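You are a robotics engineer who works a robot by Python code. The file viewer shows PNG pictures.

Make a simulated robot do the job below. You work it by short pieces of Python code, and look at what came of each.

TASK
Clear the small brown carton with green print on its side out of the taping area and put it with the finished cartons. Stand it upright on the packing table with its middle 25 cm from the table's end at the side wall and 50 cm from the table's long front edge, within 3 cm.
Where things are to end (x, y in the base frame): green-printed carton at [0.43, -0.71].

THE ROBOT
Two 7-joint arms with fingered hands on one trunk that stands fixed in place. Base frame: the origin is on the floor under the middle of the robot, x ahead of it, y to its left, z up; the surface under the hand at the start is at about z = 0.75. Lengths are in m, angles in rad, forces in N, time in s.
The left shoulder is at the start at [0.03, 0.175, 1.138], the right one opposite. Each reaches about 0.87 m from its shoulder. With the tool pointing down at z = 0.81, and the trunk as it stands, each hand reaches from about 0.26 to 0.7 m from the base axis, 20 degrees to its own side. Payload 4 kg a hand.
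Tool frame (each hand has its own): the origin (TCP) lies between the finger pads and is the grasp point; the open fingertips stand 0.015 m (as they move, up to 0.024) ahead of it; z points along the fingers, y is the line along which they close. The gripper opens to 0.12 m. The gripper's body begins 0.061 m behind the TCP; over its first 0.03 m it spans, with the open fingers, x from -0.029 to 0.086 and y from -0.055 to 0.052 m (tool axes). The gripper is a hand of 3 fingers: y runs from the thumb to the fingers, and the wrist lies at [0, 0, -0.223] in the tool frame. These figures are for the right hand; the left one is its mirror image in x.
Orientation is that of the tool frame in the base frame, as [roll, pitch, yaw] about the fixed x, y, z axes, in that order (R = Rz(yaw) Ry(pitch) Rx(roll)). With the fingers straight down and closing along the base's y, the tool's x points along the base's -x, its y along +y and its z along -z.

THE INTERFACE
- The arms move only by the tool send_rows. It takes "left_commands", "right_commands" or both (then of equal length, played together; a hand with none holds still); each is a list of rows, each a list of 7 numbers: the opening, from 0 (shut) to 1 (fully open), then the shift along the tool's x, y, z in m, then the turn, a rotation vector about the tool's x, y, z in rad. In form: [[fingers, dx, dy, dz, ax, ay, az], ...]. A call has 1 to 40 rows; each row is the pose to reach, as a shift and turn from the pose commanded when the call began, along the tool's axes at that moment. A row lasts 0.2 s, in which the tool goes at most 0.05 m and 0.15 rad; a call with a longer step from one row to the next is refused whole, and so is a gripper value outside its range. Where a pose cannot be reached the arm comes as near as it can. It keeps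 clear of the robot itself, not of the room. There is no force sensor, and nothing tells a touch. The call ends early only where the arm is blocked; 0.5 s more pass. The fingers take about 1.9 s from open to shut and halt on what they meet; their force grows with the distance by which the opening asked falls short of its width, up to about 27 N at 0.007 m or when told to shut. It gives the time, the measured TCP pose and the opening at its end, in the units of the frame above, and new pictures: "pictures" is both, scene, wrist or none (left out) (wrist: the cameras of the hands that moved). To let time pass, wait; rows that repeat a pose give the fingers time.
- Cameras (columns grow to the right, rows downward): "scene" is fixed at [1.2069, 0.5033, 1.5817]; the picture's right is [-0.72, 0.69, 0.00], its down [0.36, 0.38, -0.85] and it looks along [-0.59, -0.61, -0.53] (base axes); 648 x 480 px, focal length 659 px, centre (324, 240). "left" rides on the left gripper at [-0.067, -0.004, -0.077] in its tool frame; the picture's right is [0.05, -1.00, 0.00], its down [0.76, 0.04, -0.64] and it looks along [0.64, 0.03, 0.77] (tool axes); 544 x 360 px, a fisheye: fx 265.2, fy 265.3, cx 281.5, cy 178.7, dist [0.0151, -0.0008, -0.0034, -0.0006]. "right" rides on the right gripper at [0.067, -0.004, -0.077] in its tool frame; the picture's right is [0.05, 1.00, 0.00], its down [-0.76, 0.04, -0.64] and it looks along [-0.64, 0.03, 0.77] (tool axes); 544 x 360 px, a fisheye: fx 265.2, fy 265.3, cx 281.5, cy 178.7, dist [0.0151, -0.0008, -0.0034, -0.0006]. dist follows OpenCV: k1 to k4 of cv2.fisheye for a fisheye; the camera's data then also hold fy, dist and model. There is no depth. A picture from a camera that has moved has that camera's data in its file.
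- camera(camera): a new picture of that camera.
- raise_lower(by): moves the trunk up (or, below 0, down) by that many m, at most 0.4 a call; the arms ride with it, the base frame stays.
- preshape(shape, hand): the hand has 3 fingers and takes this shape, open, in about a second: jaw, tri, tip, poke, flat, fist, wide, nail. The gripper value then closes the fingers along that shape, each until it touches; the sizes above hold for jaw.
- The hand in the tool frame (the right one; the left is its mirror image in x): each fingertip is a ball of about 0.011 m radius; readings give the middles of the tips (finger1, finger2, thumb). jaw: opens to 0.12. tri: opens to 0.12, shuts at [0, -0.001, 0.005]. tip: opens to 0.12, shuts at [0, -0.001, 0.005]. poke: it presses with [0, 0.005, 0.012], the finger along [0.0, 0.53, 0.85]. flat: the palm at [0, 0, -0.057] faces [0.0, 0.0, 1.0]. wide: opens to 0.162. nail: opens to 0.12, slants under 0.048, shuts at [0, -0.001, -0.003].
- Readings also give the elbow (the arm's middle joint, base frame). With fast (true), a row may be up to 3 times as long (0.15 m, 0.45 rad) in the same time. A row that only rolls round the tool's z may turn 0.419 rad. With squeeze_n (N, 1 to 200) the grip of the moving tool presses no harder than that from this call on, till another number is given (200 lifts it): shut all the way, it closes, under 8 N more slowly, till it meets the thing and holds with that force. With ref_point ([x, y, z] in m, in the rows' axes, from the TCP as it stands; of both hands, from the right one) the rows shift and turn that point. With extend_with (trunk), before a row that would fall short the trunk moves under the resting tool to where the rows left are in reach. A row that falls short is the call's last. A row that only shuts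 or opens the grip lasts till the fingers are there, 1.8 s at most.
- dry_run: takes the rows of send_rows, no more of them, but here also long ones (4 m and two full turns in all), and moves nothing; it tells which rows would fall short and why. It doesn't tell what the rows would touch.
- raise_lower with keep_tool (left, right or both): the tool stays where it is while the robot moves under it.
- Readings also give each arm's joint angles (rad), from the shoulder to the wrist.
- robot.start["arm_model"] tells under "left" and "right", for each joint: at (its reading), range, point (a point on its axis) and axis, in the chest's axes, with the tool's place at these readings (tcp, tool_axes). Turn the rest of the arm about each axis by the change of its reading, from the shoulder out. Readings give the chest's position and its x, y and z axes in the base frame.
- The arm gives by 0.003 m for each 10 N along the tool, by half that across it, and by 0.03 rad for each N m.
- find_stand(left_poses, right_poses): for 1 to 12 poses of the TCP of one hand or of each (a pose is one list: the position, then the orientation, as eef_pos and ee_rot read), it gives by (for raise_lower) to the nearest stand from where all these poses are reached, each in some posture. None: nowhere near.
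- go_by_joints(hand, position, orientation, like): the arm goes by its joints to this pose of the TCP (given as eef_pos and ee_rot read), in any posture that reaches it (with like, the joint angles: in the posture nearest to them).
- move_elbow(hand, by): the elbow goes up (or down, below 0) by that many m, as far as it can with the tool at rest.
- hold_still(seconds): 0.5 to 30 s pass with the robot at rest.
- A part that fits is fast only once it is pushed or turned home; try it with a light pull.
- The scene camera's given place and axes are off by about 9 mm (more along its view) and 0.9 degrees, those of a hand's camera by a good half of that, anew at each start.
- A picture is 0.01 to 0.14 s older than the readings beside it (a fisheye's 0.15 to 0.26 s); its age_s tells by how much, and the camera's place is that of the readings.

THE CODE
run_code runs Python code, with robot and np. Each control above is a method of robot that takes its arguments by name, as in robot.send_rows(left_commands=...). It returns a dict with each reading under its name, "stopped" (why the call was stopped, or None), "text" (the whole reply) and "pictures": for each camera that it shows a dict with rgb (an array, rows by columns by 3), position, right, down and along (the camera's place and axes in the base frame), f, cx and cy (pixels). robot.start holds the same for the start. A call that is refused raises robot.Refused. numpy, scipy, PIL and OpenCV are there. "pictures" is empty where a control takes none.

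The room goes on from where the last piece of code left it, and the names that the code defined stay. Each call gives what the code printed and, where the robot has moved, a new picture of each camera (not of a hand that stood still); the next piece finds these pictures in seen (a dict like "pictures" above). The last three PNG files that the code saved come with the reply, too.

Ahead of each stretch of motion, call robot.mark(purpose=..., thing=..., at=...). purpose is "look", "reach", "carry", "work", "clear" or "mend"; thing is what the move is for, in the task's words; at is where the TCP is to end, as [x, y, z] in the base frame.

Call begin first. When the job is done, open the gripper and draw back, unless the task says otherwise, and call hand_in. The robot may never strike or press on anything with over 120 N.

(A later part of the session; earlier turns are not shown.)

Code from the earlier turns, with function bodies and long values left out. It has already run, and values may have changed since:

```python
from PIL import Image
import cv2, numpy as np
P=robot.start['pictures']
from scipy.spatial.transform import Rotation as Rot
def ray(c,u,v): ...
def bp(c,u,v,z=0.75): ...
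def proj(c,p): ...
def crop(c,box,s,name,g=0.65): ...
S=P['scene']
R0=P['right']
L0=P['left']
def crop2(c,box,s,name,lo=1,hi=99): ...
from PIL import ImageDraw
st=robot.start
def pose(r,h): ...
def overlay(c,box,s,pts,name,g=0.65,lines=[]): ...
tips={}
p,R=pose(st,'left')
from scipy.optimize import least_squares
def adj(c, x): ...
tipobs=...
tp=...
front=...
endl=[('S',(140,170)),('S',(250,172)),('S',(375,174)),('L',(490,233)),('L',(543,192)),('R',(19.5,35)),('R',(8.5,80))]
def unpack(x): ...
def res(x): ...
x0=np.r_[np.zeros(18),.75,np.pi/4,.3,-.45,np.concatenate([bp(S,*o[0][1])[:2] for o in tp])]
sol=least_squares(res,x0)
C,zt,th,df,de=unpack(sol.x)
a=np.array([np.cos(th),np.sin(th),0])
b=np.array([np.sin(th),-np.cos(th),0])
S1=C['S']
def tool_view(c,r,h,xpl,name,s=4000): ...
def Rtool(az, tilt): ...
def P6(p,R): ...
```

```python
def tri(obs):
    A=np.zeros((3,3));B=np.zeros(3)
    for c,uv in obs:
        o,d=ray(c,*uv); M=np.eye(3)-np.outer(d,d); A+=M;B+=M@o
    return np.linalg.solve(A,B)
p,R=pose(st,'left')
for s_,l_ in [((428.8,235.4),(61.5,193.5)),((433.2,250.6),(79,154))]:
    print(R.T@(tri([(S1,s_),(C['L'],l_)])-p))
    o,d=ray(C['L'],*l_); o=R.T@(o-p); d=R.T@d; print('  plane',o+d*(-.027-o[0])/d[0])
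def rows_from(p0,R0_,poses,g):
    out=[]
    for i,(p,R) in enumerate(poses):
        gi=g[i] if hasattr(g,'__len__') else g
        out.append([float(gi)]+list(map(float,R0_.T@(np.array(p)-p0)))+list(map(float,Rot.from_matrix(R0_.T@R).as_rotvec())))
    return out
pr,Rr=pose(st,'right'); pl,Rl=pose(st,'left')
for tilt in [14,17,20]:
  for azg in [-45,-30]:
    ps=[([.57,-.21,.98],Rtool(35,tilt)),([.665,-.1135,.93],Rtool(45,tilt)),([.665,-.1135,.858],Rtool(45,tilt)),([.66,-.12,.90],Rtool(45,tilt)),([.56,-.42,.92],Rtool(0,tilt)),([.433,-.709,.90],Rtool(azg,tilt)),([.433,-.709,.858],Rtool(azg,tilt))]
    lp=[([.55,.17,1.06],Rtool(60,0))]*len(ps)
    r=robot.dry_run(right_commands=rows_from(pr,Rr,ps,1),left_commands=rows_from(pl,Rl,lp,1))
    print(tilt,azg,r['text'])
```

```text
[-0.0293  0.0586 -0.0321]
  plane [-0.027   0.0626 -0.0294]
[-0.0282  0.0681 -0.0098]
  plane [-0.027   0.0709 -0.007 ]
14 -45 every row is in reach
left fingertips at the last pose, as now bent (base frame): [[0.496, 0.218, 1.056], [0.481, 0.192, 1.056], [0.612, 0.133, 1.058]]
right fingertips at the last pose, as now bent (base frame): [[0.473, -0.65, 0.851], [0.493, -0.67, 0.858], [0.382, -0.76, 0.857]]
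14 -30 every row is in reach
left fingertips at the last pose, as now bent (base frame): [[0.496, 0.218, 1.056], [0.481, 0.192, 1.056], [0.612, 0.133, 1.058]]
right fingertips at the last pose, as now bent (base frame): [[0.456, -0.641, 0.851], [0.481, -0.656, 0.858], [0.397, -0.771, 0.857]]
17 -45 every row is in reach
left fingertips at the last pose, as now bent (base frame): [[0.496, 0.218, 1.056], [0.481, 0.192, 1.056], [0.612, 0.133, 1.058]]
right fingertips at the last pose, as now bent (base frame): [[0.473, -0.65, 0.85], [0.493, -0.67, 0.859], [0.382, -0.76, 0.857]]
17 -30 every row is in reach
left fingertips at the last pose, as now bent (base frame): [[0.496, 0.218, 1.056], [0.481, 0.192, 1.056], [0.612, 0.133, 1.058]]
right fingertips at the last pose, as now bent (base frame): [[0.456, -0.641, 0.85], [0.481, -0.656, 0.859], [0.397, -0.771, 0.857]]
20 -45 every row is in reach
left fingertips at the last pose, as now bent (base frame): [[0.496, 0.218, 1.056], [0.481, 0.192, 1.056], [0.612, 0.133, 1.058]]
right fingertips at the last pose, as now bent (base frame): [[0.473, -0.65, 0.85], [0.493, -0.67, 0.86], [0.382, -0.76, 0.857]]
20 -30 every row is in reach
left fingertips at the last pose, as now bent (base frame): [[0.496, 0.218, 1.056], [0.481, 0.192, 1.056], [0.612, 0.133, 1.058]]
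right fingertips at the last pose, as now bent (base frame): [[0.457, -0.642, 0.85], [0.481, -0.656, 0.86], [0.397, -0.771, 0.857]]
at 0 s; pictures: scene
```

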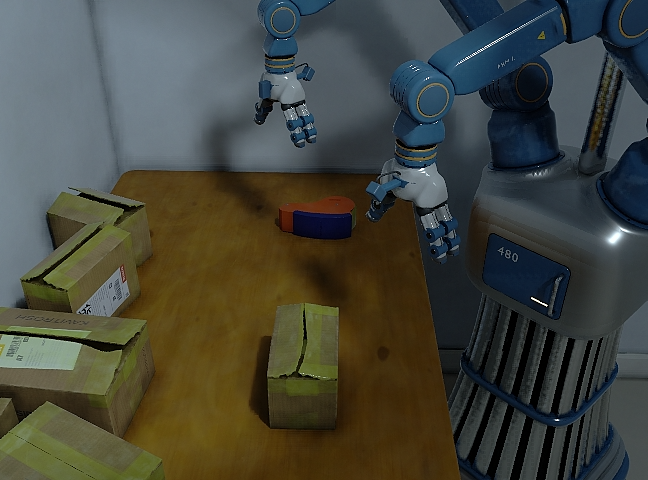

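```python
def handcam(h,p,R):
    c0=P[h]; p0,R0_=pose(st,h); c=dict(c0); T=R@R0_.T
    c['position']=np.array(p)+T@(c0['position']-p0)
    for k in ['right','down','along']: c[k]=T@c0[k]
    return c
def boxpts(c,az,L=.172,W=.107,z0=.7525,z1=.866):
    u=np.array([np.cos(np.radians(az)),np.sin(np.radians(az)),0]); w=np.array([-u[1],u[0],0])
    return [np.array([c[0],c[1],z])+u*L/2*i+w*W/2*j for z in (z0,z1) for i,j in [(1,1),(1,-1),(-1,-1),(-1,1)]]
def boxlines(B): return [(B[i],B[j]) for i,j in [(0,1),(1,2),(2,3),(3,0),(4,5),(5,6),(6,7),(7,4),(0,4),(1,5),(2,6),(3,7)]]
B=boxpts([.665,-.1135],45)
for p_,az in [([.55,.17,1.06],60),([.56,.12,1.06],45),([.56,.12,1.06],60),([.58,.13,1.06],70)]:
    c=handcam('left',p_,Rtool(az,0)); print(p_,az,[tuple(proj(c,B[i]).round()) for i in (0,3,4,7)])
overlay(S1,(240,280,380,440),6,[],'a.png',lines=boxlines(B))
```

```text
[0.55, 0.17, 1.06] 60 [(np.float64(413.0), np.float64(96.0)), (np.float64(374.0), np.float64(175.0)), (np.float64(446.0), np.float64(131.0)), (np.float64(391.0), np.float64(219.0))]
[0.56, 0.12, 1.06] 45 [(np.float64(406.0), np.float64(44.0)), (np.float64(391.0), np.float64(140.0)), (np.float64(445.0), np.float64(67.0)), (np.float64(415.0), np.float64(182.0))]
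[0.56, 0.12, 1.06] 60 [(np.float64(398.0), np.float64(73.0)), (np.float64(361.0), np.float64(160.0)), (np.float64(432.0), np.float64(104.0)), (np.float64(377.0), np.float64(204.0))]
[0.58, 0.13, 1.06] 70 [(np.float64(379.0), np.float64(100.0)), (np.float64(330.0), np.float64(176.0)), (np.float64(405.0), np.float64(136.0)), (np.float64(339.0), np.float64(222.0))]
at 0 s; pictures: a.png
```

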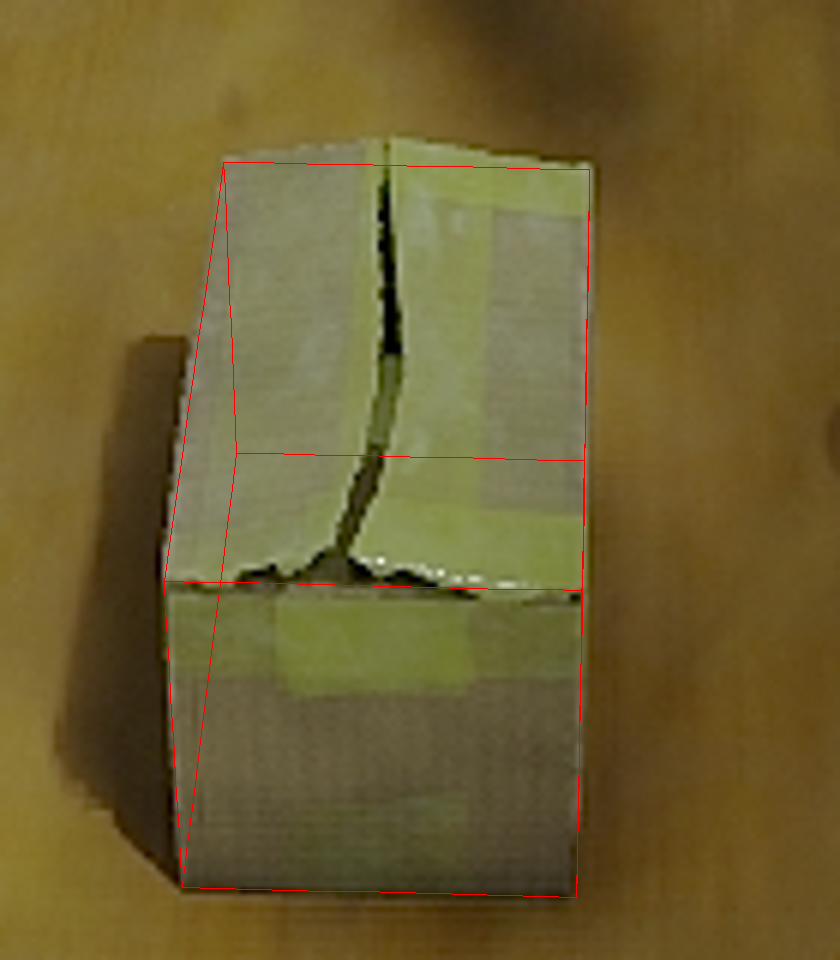

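```python
from scipy.spatial.transform import Slerp
def sm(t): return t*t*(3-2*t)
def bez(pts,t):
    pts=[np.array(p,float) for p in pts]
    while len(pts)>1: pts=[a_*(1-t)+b_*t for a_,b_ in zip(pts[:-1],pts[1:])]
    return pts[0]
def slerp(Ra,Rb,t): return Ra@Rot.from_rotvec(Rot.from_matrix(Ra.T@Rb).as_rotvec()*t).as_matrix()
def steps(p0,R0_,ps):
    q=[(p0,R0_)]+ps
    return max(np.linalg.norm(np.array(x[0])-y[0]) for x,y in zip(q[:-1],q[1:])),max(Rot.from_matrix(x[1].T@y[1]).magnitude() for x,y in zip(q[:-1],q[1:]))
TILT=15
Rg=Rtool(45,TILT); G=np.array([.665,-.1135,.856]); pre=G-0.08*Rg[:,2]
N=17
rp=[(bez([pr,[.53,-.30,1.05],G-0.17*Rg[:,2],pre],sm(t)),slerp(Rr,Rg,sm(t))) for t in np.arange(1,N+1)/N]
Lw=np.array([.56,.14,1.06]); RLw=Rtool(60,0)
lp=[(bez([pl,Lw],sm(min(1,i/12))),slerp(Rl,RLw,sm(min(1,i/12)))) for i in range(1,N+1)]
print(steps(pr,Rr,rp),steps(pl,Rl,lp))
d=robot.dry_run(right_commands=rows_from(pr,Rr,rp,1),left_commands=rows_from(pl,Rl,lp,1)); print(d['text'])
assert 'every row is in reach' in d['text'] and steps(pr,Rr,rp)[0]<.05 and steps(pl,Rl,lp)[1]<.15
robot.mark(purpose='reach',thing='green-printed carton',at=pre.tolist())
r0=robot.preshape(shape='wide',hand='right')
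r1=robot.send_rows(right_commands=rows_from(pr,Rr,rp,1),left_commands=rows_from(pl,Rl,lp,1))
print(r1['text'])
```

```text
(np.float64(0.04503845830936106), 0.07262157456816003) (np.float64(0.02148053606243171), 0.12961435509908723)
every row is in reach
left fingertips at the last pose, as now bent (base frame): [[0.506, 0.188, 1.056], [0.491, 0.162, 1.056], [0.622, 0.103, 1.058]]
right fingertips at the last pose, as now bent (base frame): [[0.592, -0.088, 0.926], [0.613, -0.067, 0.934], [0.702, -0.178, 0.932]]
t: 4.8
left_eef_pos: [0.5595, 0.1398, 1.0609]
left_ee_rot: [3.14, -0.001, -2.098]
left_gripper_width: 0.12
left_shape: jaw
left_fingertips: [[-0.0154, 0.0717, 0.0054], [0.0151, 0.0713, 0.0044], [0.0006, -0.0725, 0.0028]]
left_joint angles: [-0.529, 0.799, -0.646, 1.318, 0.103, 1.155, 2.615]
left_elbow: [0.2631, 0.1392, 1.3756]
right_eef_pos: [0.6513, -0.1284, 0.9341]
right_ee_rot: [3.138, 0.262, -2.362]
right_gripper_width: 0.1622
right_shape: wide
right_fingertips: [[0.0147, 0.0879, -0.0074], [-0.0152, 0.0878, -0.0069], [0.0006, -0.0922, -0.0128]]
right_joint angles: [0.049, 1.023, 0.127, 1.122, -0.363, 0.848, -2.154]
right_elbow: [0.3321, -0.2353, 1.2699]
left joints allow a turn about the tool's z of: [6.283, -0.873]
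right joints allow a turn about the tool's z of: [5.934, -1.047]
trunk travel left (down, up): [-0.2, 0.34]
chest position: [0.0011, 0.0012, 1.1377]
chest axes: [[1.0, 0.0002, -0.0005], [-0.0002, 1.0, -0.0001], [0.0005, 0.0001, 1.0]]
at 5 s; pictures: scene, right, left
```

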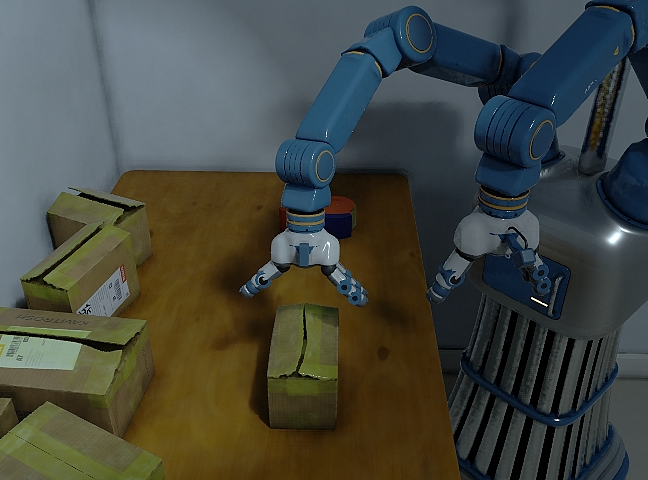

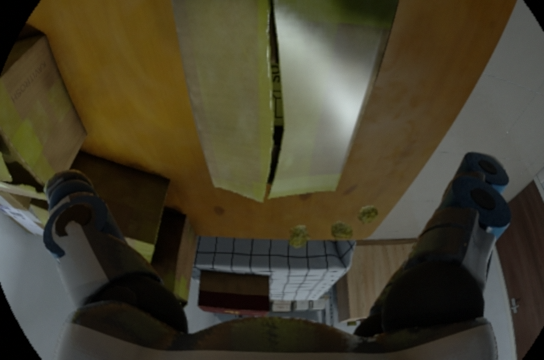

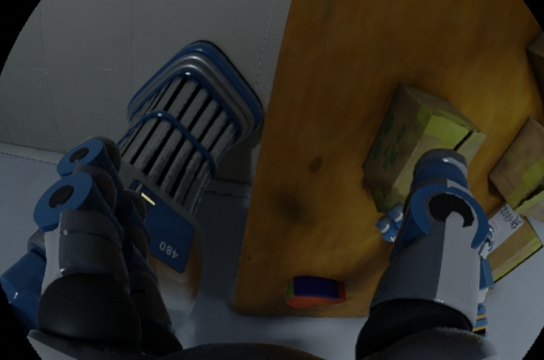

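```python
S2=adj(seen['scene'],sol.x[0:6]); L2=adj(seen['left'],sol.x[6:12]); R2=adj(seen['right'],sol.x[12:18])
overlay(L2,(340,60,500,230),6,[],'a.png',g=.5,lines=boxlines(B)[:4])
p,R=pose(r1,'right'); tp_=[p+R@np.array(t) for t in r1['right_fingertips']]
overlay(R2,(0,0,544,360),2,tp_,'b.png',lines=boxlines(B)[4:8])
overlay(S2,(225,215,385,440),5,tp_,'c.png',lines=boxlines(B)[4:8])
print(tri([(S2,(267.3,377.3)),(R2,(214,186))]),tri([(S2,(337.7,379.8)),(R2,(336,190))]))
```

```text
[ 0.7646 -0.0904  0.8661] [ 0.6887 -0.0131  0.8651]
at 5 s; pictures: a.png, b.png, c.png
```

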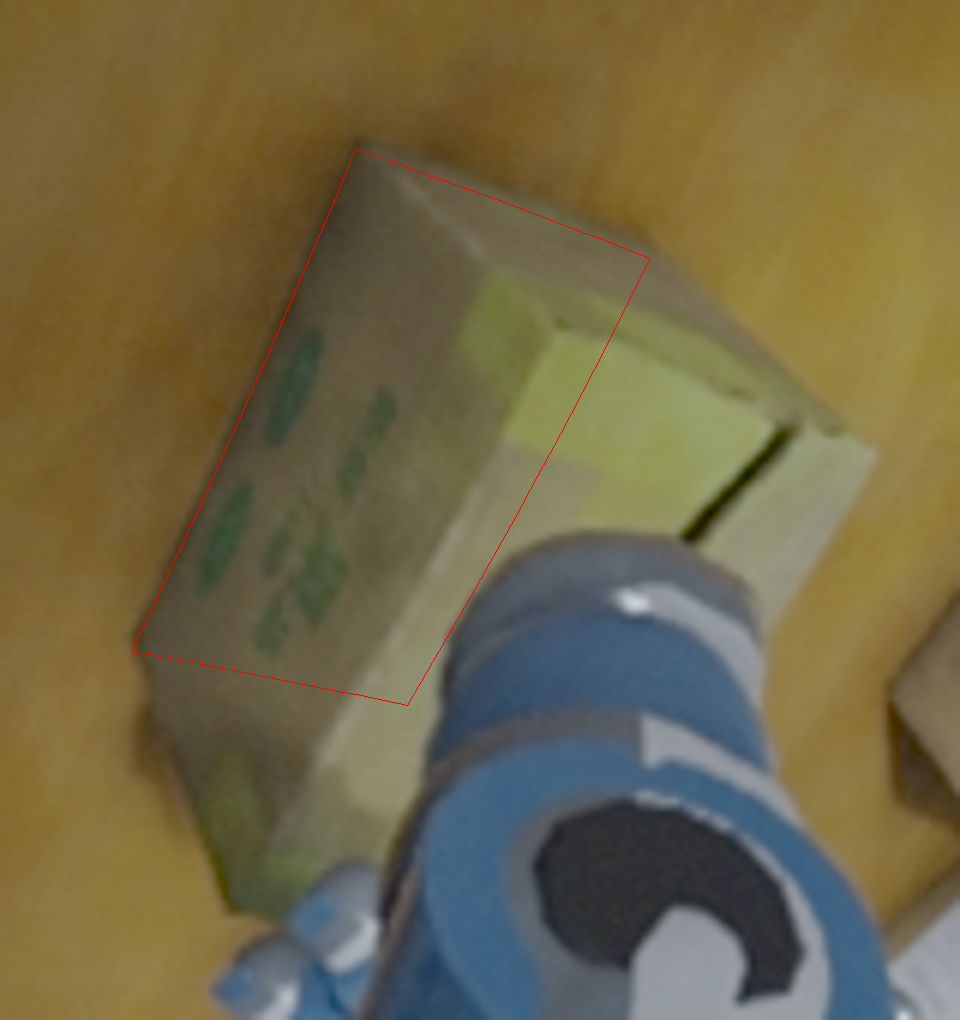

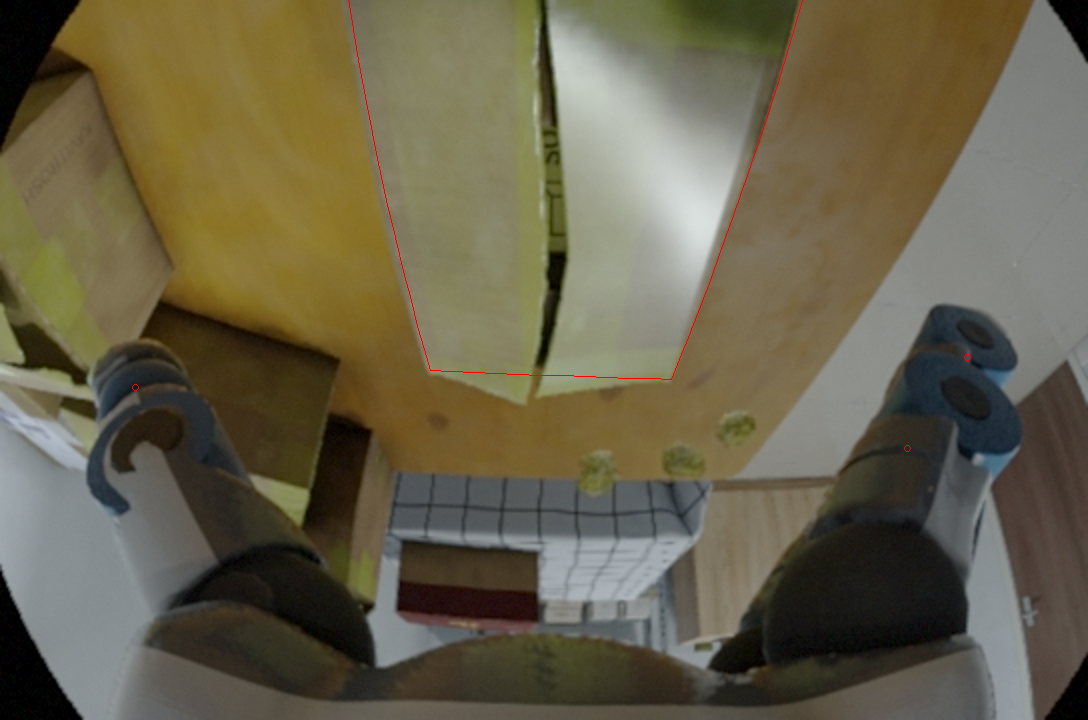

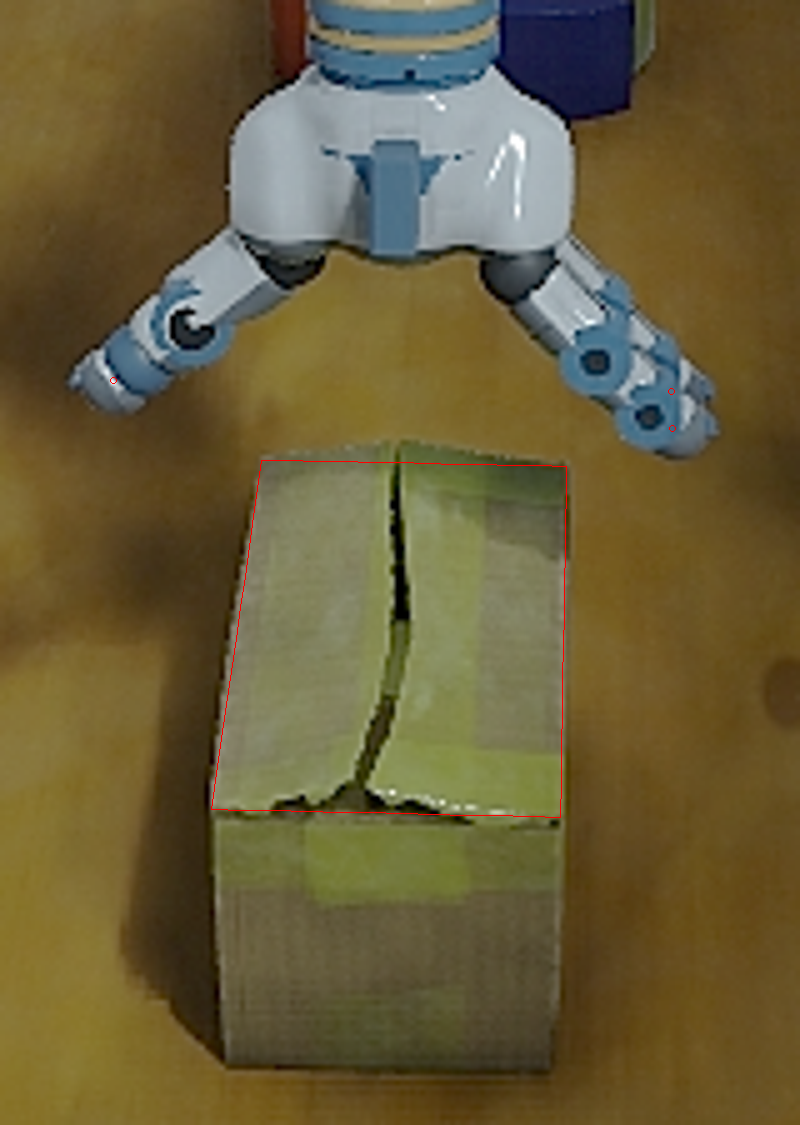

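```python
G=np.array([.6655,-.1135,.8535])
cmd=(pre,Rg)
ps=[(pre+(G-pre)*sm(t),Rg) for t in np.arange(1,7)/6]
g=[1,.97,.94,.91,.89,.88]
robot.mark(purpose='reach',thing='green-printed carton',at=G.tolist())
r2=robot.send_rows(right_commands=rows_from(*cmd,ps+[(G,Rg)],g+[0]))
cmd=(G,Rg)
print(r2['text'])
```

```text
t: 8.0
left_eef_pos: [0.5597, 0.1396, 1.0609]
left_ee_rot: [3.14, 0.001, -2.098]
left_gripper_width: 0.12
left_shape: jaw
left_fingertips: [[-0.0154, 0.0717, 0.0054], [0.0151, 0.0713, 0.0044], [0.0006, -0.0725, 0.0028]]
left_joint angles: [-0.529, 0.799, -0.646, 1.318, 0.103, 1.155, 2.615]
left_elbow: [0.2631, 0.1392, 1.3756]
right_eef_pos: [0.6664, -0.1134, 0.8551]
right_ee_rot: [3.14, 0.259, -2.363]
right_gripper_width: 0.1403
right_shape: wide
right_fingertips: [[0.015, 0.0836, -0.0031], [-0.0156, 0.0836, -0.0031], [0.0, -0.0703, 0.0025]]
right_joint angles: [0.061, 1.227, 0.12, 0.972, -0.382, 0.789, -2.164]
right_elbow: [0.3549, -0.215, 1.2059]
right joints allow a turn about the tool's z of: [5.76, -1.047]
trunk travel left (down, up): [-0.2, 0.34]
chest position: [0.0013, 0.001, 1.1377]
chest axes: [[1.0, 0.0001, -0.0006], [-0.0001, 1.0, 0.0001], [0.0006, -0.0001, 1.0]]
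at 8 s; pictures: scene, right
```

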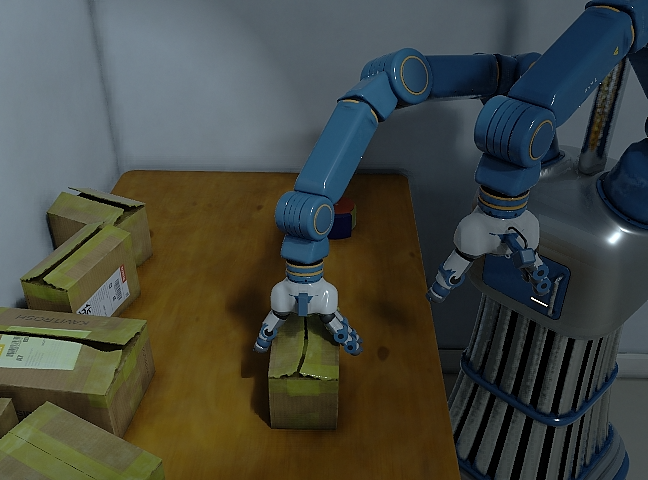

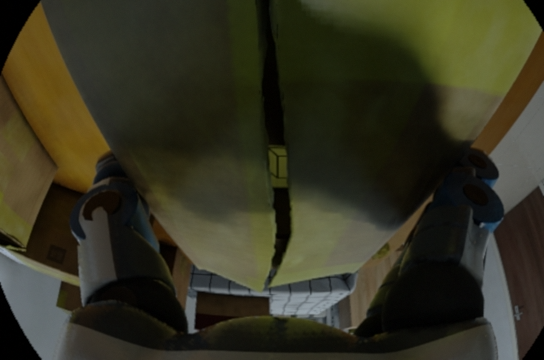

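```python
S3=adj(seen['scene'],sol.x[0:6]); R3=adj(seen['right'],sol.x[12:18])
p,R=pose(r2,'right'); tp_=[p+R@np.array(t) for t in r2['right_fingertips']]; print(tp_)
overlay(S3,(240,275,375,400),8,tp_,'a.png',lines=boxlines(B)[4:8])
overlay(R3,(0,0,544,360),2,tp_,'b.png',g=.45,lines=boxlines(B)[4:8])
l=robot.camera(camera='left'); L3=adj(l['pictures']['left'],sol.x[6:12])
overlay(L3,(340,100,480,260),6,tp_,'c.png',g=.5)
```

```text
[array([ 0.5968, -0.0647,  0.8544]), array([ 0.6178, -0.0439,  0.8622]), array([ 0.7162, -0.163 ,  0.8526])]
at 8 s; pictures: a.png, b.png, c.png
```

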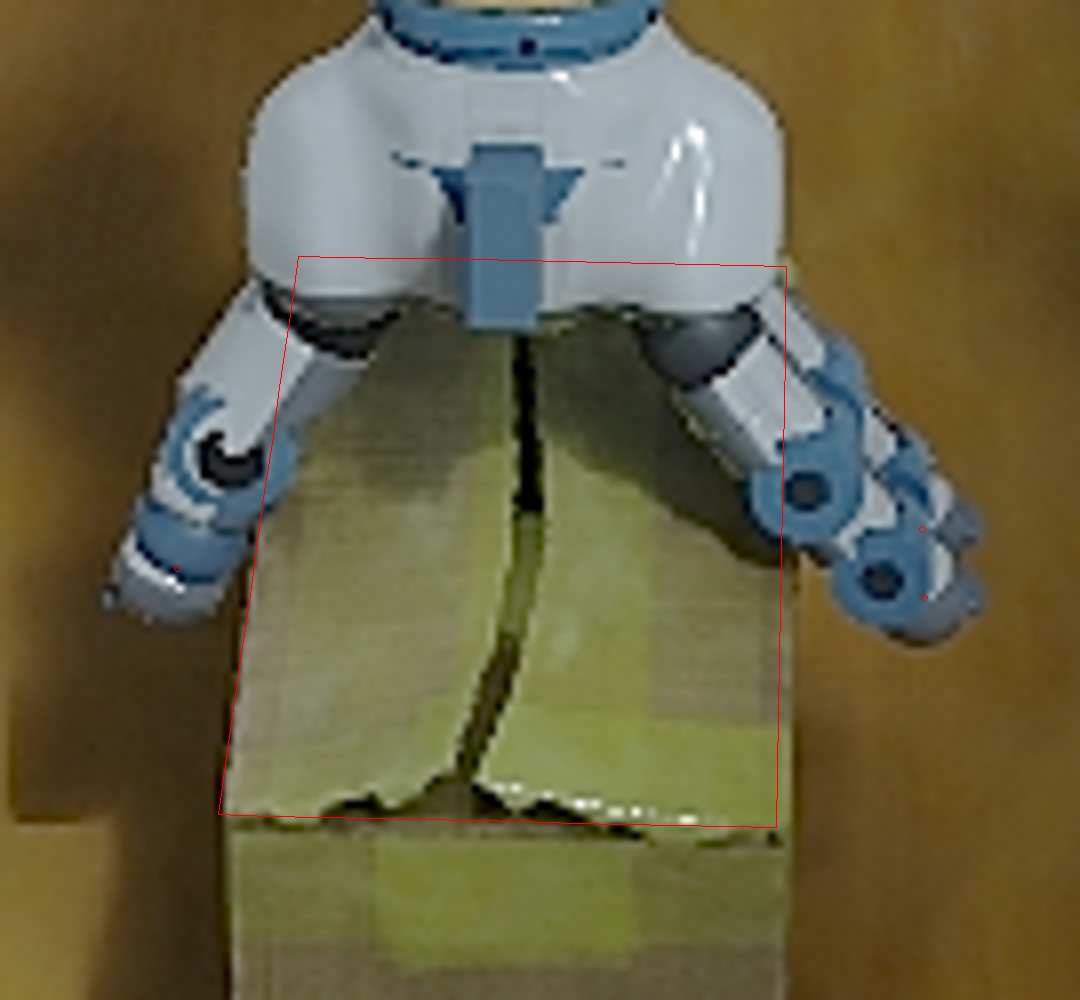

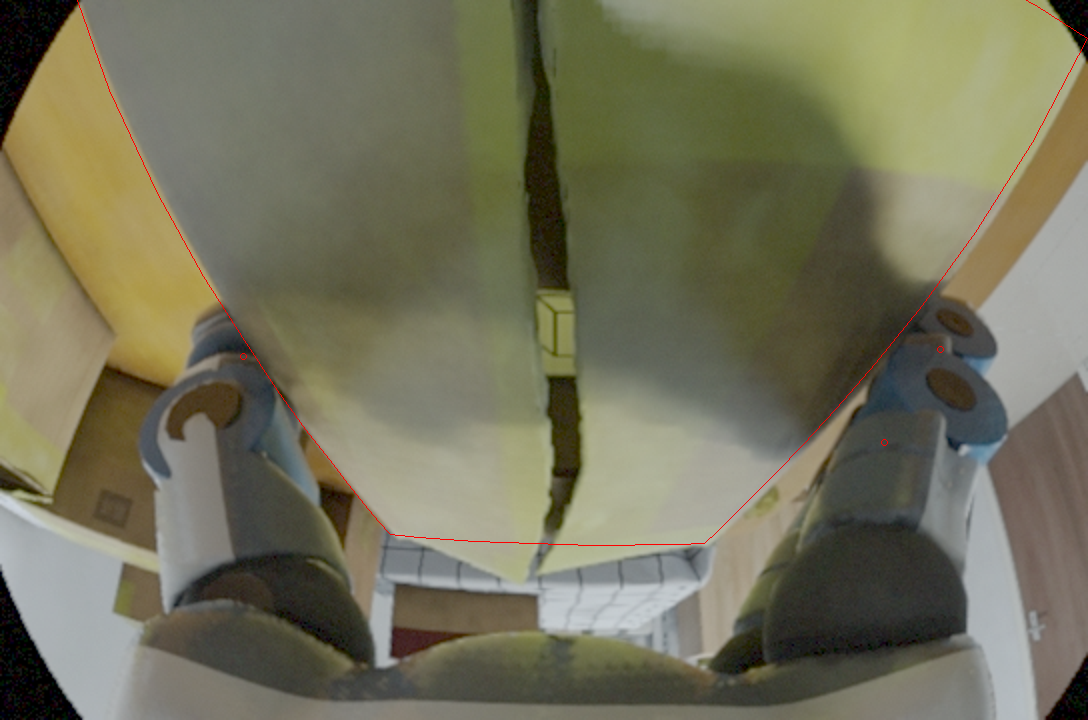

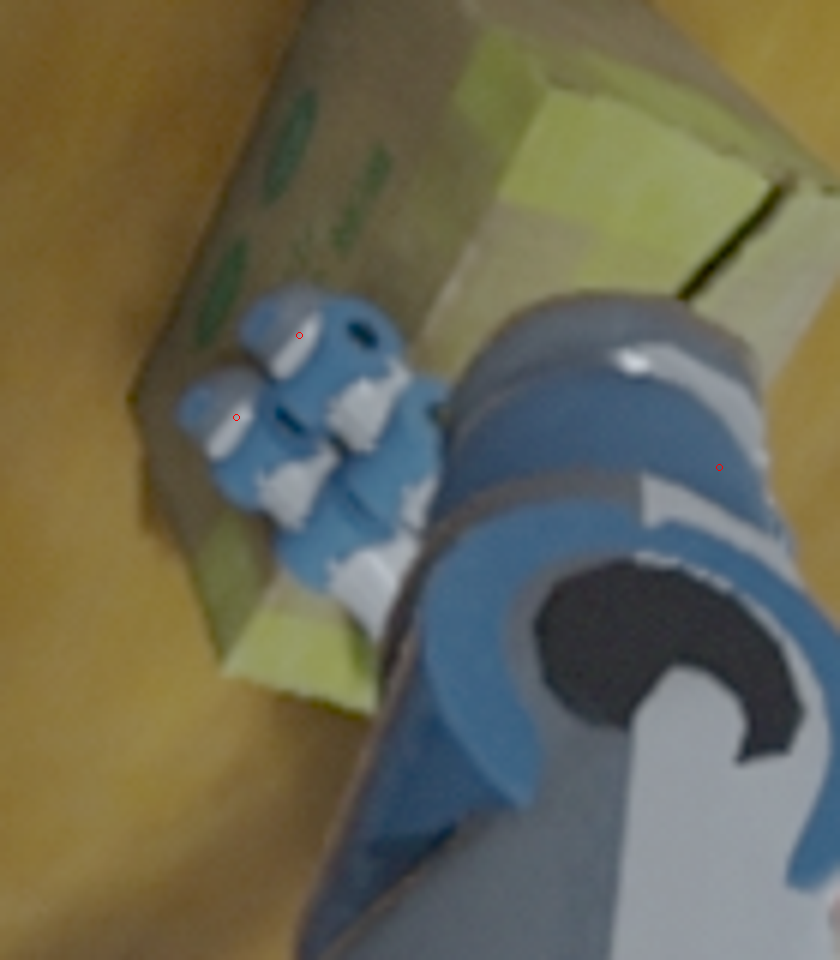

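```python
p,R=pose(r2,'right')
def onplane(c,uv,p,R,x):
    o,d=ray(c,*uv); o=R.T@(o-p); d=R.T@d; return o+d*(x-o[0])/d[0]
print('J2 tri',R.T@(tri([(S3,(240+882/8,275+580/8)),(L3,(340+362/6,100+335/6))])-p))
for n,uv,x in [('J1',(805,490),-.027),('J2',(882,580),-.027),('base',(700,340),-.02),('tJ',(232,463),-.013),('tbase',(330,315),-.005)]:
    print(n,onplane(S3,(240+uv[0]/8,275+uv[1]/8),p,R,x))
for n,uv,x in [('J1',(951,388),.027),('J2',(954,321),.027),('tJ',(205,410),.013)]:
    print('wrist now',n,onplane(R3,(uv[0]/2,uv[1]/2),p,R,x))
for n,uv,x in [('J1',(934,381),.027),('J2',(909,303),.027),('tJ',(215,405),.013)]:
    print('wrist jaw',n,onplane(C['R'],(uv[0]/2,uv[1]/2),pr,Rr,x))
for n,uv,x in [('J1',(966,398),.027),('J2',(974,334),.027),('tJ',(146,437),.013)]:
    print('wrist wide',n,onplane(R2,(uv[0]/2,uv[1]/2),*pose(r1,'right'),x))
print(l['right_fingertips'],l['right_gripper_width']) if 'right_fingertips' in l else print(l['text'])
```

```text
J2 tri [-0.0268  0.0753 -0.0114]
J1 [-0.027   0.059  -0.0321]
J2 [-0.027   0.0747 -0.0127]
base [-0.02    0.0375 -0.061 ]
tJ [-0.013  -0.0572 -0.0282]
tbase [-0.005  -0.0378 -0.0578]
wrist now J1 [ 0.027   0.0609 -0.029 ]
wrist now J2 [ 0.027   0.0756 -0.0097]
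wrist now tJ [ 0.013  -0.0592 -0.0261]
wrist jaw J1 [ 0.027   0.053  -0.0317]
wrist jaw J2 [ 0.027   0.0607 -0.0108]
wrist jaw tJ [ 0.013  -0.0555 -0.0286]
wrist wide J1 [ 0.027   0.0599 -0.0334]
wrist wide J2 [ 0.027   0.0748 -0.0163]
wrist wide tJ [ 0.013  -0.0659 -0.0354]
taken
at 8 s; pictures: none, as the robot has not moved
```

```python
def shift(c0,c1,box,m=6):
    g0=cv2.cvtColor(np.array(c0['rgb'],np.uint8),cv2.COLOR_RGB2GRAY).astype('f4'); g1=cv2.cvtColor(np.array(c1['rgb'],np.uint8),cv2.COLOR_RGB2GRAY).astype('f4')
    k=8; T=cv2.resize(g0[box[1]:box[3],box[0]:box[2]],None,fx=k,fy=k,interpolation=cv2.INTER_CUBIC)
    I=cv2.resize(g1[box[1]-m:box[3]+m,box[0]-m:box[2]+m],None,fx=k,fy=k,interpolation=cv2.INTER_CUBIC)
    _,v,_,loc=cv2.minMaxLoc(cv2.matchTemplate(I,T,cv2.TM_CCOEFF_NORMED)); return np.array(loc)/k-m,round(v,2)
print('top near',shift(S,S3,(280,365,320,385)),'mid',shift(S,S3,(297,330,315,350)),'bottom l',shift(S,S3,(264,415,280,434)),'bottom r',shift(S,S3,(326,415,342,434)))
for tilt in [10,12]:
    Rg2=Rtool(39,tilt)
    ps=[([.666,-.107,.865],Rg2),([.666,-.107,.895],Rg2),([.58,-.42,.895],Rtool(-5,tilt)),([.436,-.713,.895],Rtool(-51,tilt)),([.436,-.713,.865],Rtool(-51,tilt)),([.425,-.70,.95],Rtool(-51,tilt))]
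    print(tilt,robot.dry_run(right_commands=rows_from(*cmd,ps,0))['text'])
```

```text
top near (array([1., 0.]), 0.97) mid (array([1. , 0.5]), 0.88) bottom l (array([1., 0.]), 0.98) bottom r (array([1.375, 0.   ]), 0.84)
10 every row is in reach
right fingertips at the last pose, as now bent (base frame): [[0.48, -0.635, 0.952], [0.499, -0.658, 0.957], [0.37, -0.745, 0.949]]
12 every row is in reach
right fingertips at the last pose, as now bent (base frame): [[0.48, -0.635, 0.951], [0.499, -0.658, 0.958], [0.37, -0.745, 0.949]]
at 8 s; pictures: scene
```

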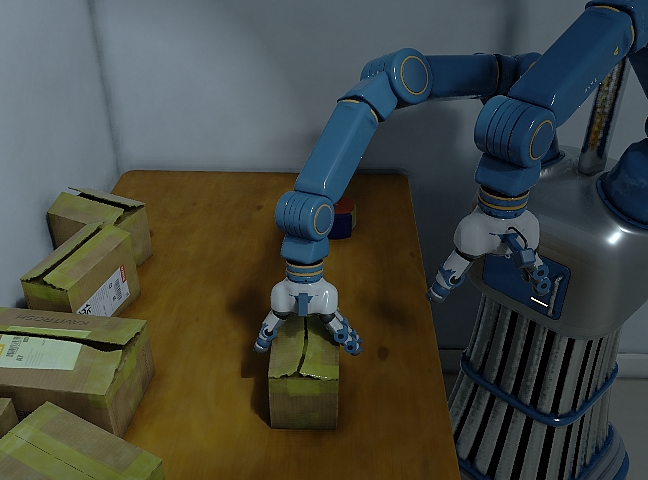

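```python
G2=np.array([.666,-.108,.863]); TILT=11; Rg2=Rtool(39.5,TILT)
ps=[(G+(G2-G)*t,slerp(Rg,Rg2,t)) for t in (.15,.65,1,1)]
robot.mark(purpose='mend',thing='green-printed carton',at=G2.tolist())
r3=robot.send_rows(right_commands=rows_from(*cmd,ps,[.9,.88,.86,0]))
cmd=(G2,Rg2)
print(r3['text'])
```

```text
t: 10.1
left_eef_pos: [0.5596, 0.1398, 1.0609]
left_ee_rot: [3.14, -0.001, -2.098]
left_gripper_width: 0.12
left_shape: jaw
left_fingertips: [[-0.0154, 0.0717, 0.0054], [0.0151, 0.0713, 0.0044], [0.0006, -0.0725, 0.0028]]
left_joint angles: [-0.529, 0.799, -0.646, 1.318, 0.103, 1.155, 2.615]
left_elbow: [0.2631, 0.1392, 1.3756]
right_eef_pos: [0.6681, -0.1086, 0.8646]
right_ee_rot: [-3.141, 0.192, -2.455]
right_gripper_width: 0.1143
right_shape: wide
right_fingertips: [[0.0159, 0.0643, 0.0055], [-0.0152, 0.067, 0.0047], [-0.0003, -0.0724, 0.0025]]
right_joint angles: [-0.003, 1.25, 0.066, 0.899, -0.379, 0.881, -2.037]
right_elbow: [0.3546, -0.195, 1.2065]
right joints allow a turn about the tool's z of: [5.585, -1.047]
trunk travel left (down, up): [-0.2, 0.34]
chest position: [0.0012, 0.0012, 1.1377]
chest axes: [[1.0, 0.0001, -0.0005], [-0.0001, 1.0, -0.0001], [0.0005, 0.0001, 1.0]]
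at 10 s; pictures: scene, right
```

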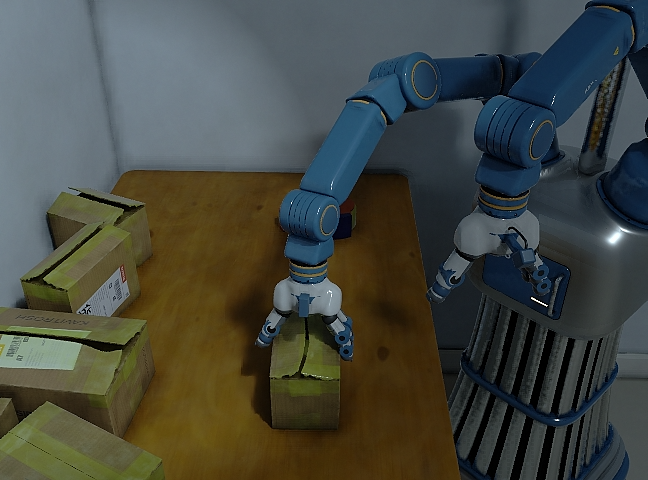

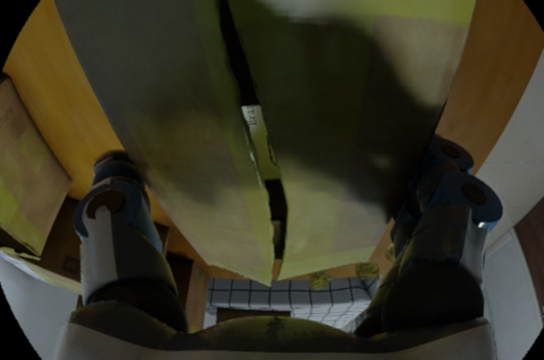

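```python
S4=adj(seen['scene'],sol.x[0:6]); R4=adj(seen['right'],sol.x[12:18])
p,R=pose(r3,'right'); tp_=[p+R@np.array(t) for t in r3['right_fingertips']]; print(tp_)
print('top near',shift(S,S4,(280,365,320,385)),'mid',shift(S,S4,(297,330,315,350)),'bottom l',shift(S,S4,(264,415,280,434)),'bottom r',shift(S,S4,(326,415,342,434)))
overlay(S4,(240,275,375,440),6,tp_,'a.png',lines=boxlines(B)[4:8])
overlay(R4,(0,0,544,360),2,tp_,'b.png',g=.45,lines=boxlines(B)[4:8])
l=robot.camera(camera='left'); L4=adj(l['pictures']['left'],sol.x[6:12])
overlay(L4,(340,70,480,260),6,tp_,'c.png',g=.5)
```

```text
[array([ 0.6161, -0.0681,  0.8561]), array([ 0.6379, -0.0468,  0.8628]), array([ 0.7146, -0.1641,  0.8622])]
top near (array([2.75, 0.25]), 0.93) mid (array([1.75 , 4.125]), 0.82) bottom l (array([2.375, 0.375]), 0.95) bottom r (array([2.625, 0.125]), 0.84)
at 10 s; pictures: a.png, b.png, c.png
```

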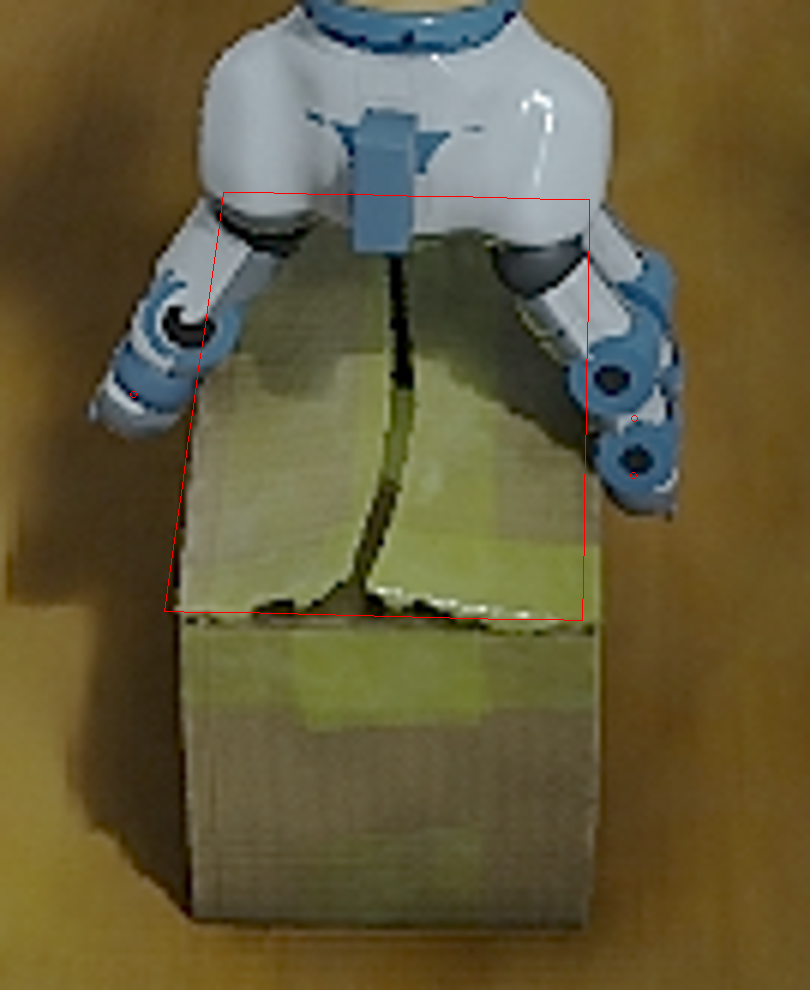

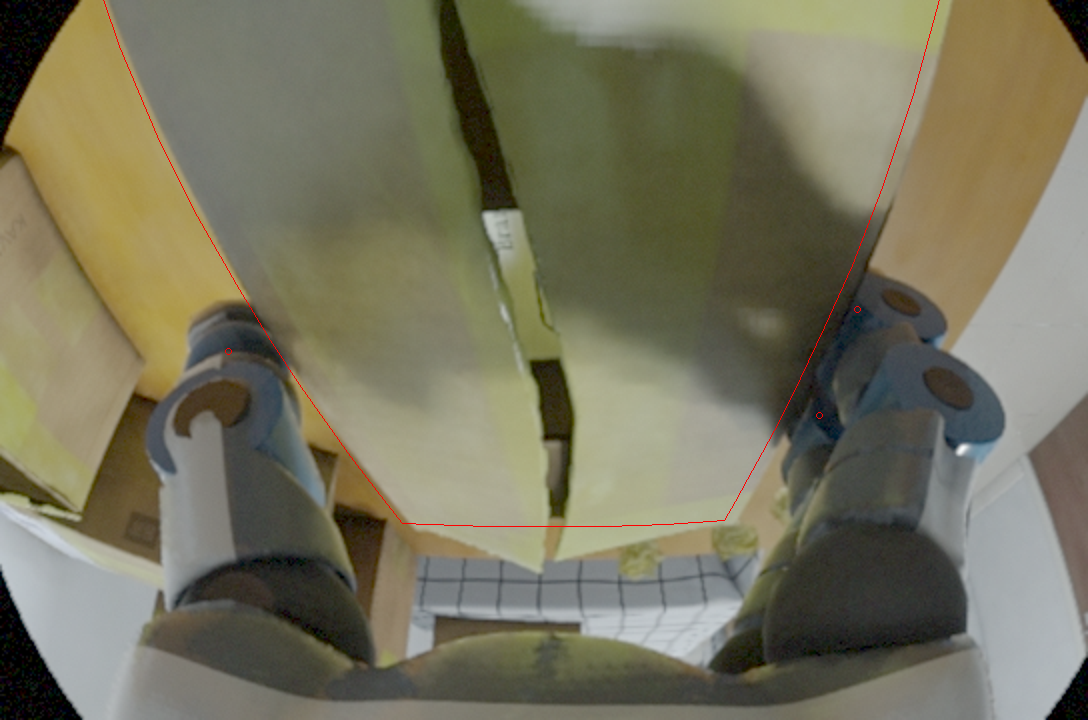

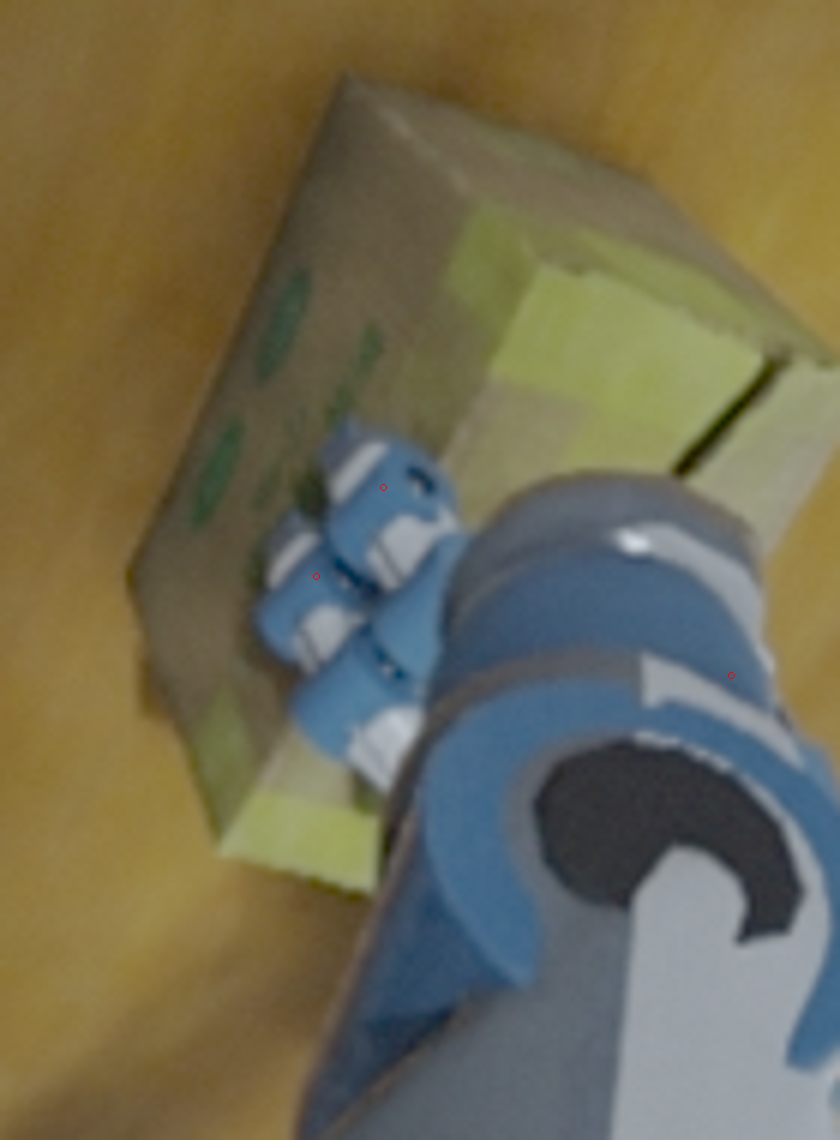

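```python
U=G2+[0,0,.025]
ps=[(G2+(U-G2)*sm(t),Rg2) for t in np.arange(1,5)/4]
robot.mark(purpose='carry',thing='green-printed carton',at=U.tolist())
r4=robot.send_rows(right_commands=rows_from(*cmd,ps,0),pictures='both')
cmd=(U,Rg2)
print(r4['text'])
S5=adj(r4['pictures']['scene'],sol.x[0:6])
print('top near',shift(S4,S5,(283,365,323,385),16),'bottom l',shift(S4,S5,(267,415,283,432),16),'bottom r',shift(S4,S5,(329,415,345,432),16))
print('expected',proj(S5,B[4]+[0,0,.025])-proj(S5,B[4]),proj(S5,B[0]+[0,0,.025])-proj(S5,B[0]))
overlay(S5,(240,260,375,440),5,[],'a.png')
l=robot.camera(camera='left'); L5=adj(l['pictures']['left'],sol.x[6:12])
overlay(L5,(340,70,480,260),5,[],'c.png',g=.5,lines=boxlines(boxpts([.662,-.1105],45,z0=.7775))[:4])
```

```text
t: 11.4
left_eef_pos: [0.5592, 0.1397, 1.0611]
left_ee_rot: [3.14, 0.001, -2.098]
left_gripper_width: 0.12
left_shape: jaw
left_fingertips: [[-0.0154, 0.0717, 0.0054], [0.0151, 0.0713, 0.0044], [0.0006, -0.0725, 0.0028]]
left_joint angles: [-0.529, 0.799, -0.646, 1.318, 0.103, 1.155, 2.615]
left_elbow: [0.2631, 0.1392, 1.3756]
right_eef_pos: [0.6677, -0.108, 0.89]
right_ee_rot: [-3.133, 0.194, -2.453]
right_gripper_width: 0.0854
right_shape: wide
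right_fingertips: [[0.0149, 0.0431, 0.007], [-0.0152, 0.0432, 0.0069], [0.0007, -0.0438, 0.0073]]
right_joint angles: [-0.019, 1.201, 0.066, 0.92, -0.38, 0.909, -2.026]
right_elbow: [0.3507, -0.1971, 1.2235]
right joints allow a turn about the tool's z of: [5.585, -1.047]
trunk travel left (down, up): [-0.2, 0.34]
chest position: [0.0007, 0.0011, 1.1378]
chest axes: [[1.0, 0.0001, -0.0001], [-0.0001, 1.0, 0.0], [0.0001, 0.0, 1.0]]
top near (array([-2.625, -5.25 ]), 0.53) bottom l (array([ 1.5  , -1.375]), 0.77) bottom r (array([ 1.75 , -7.875]), 0.71)
expected [  0.2262 -12.0933] [  0.201  -10.7458]
at 11 s; pictures: scene, right, a.png, c.png
```

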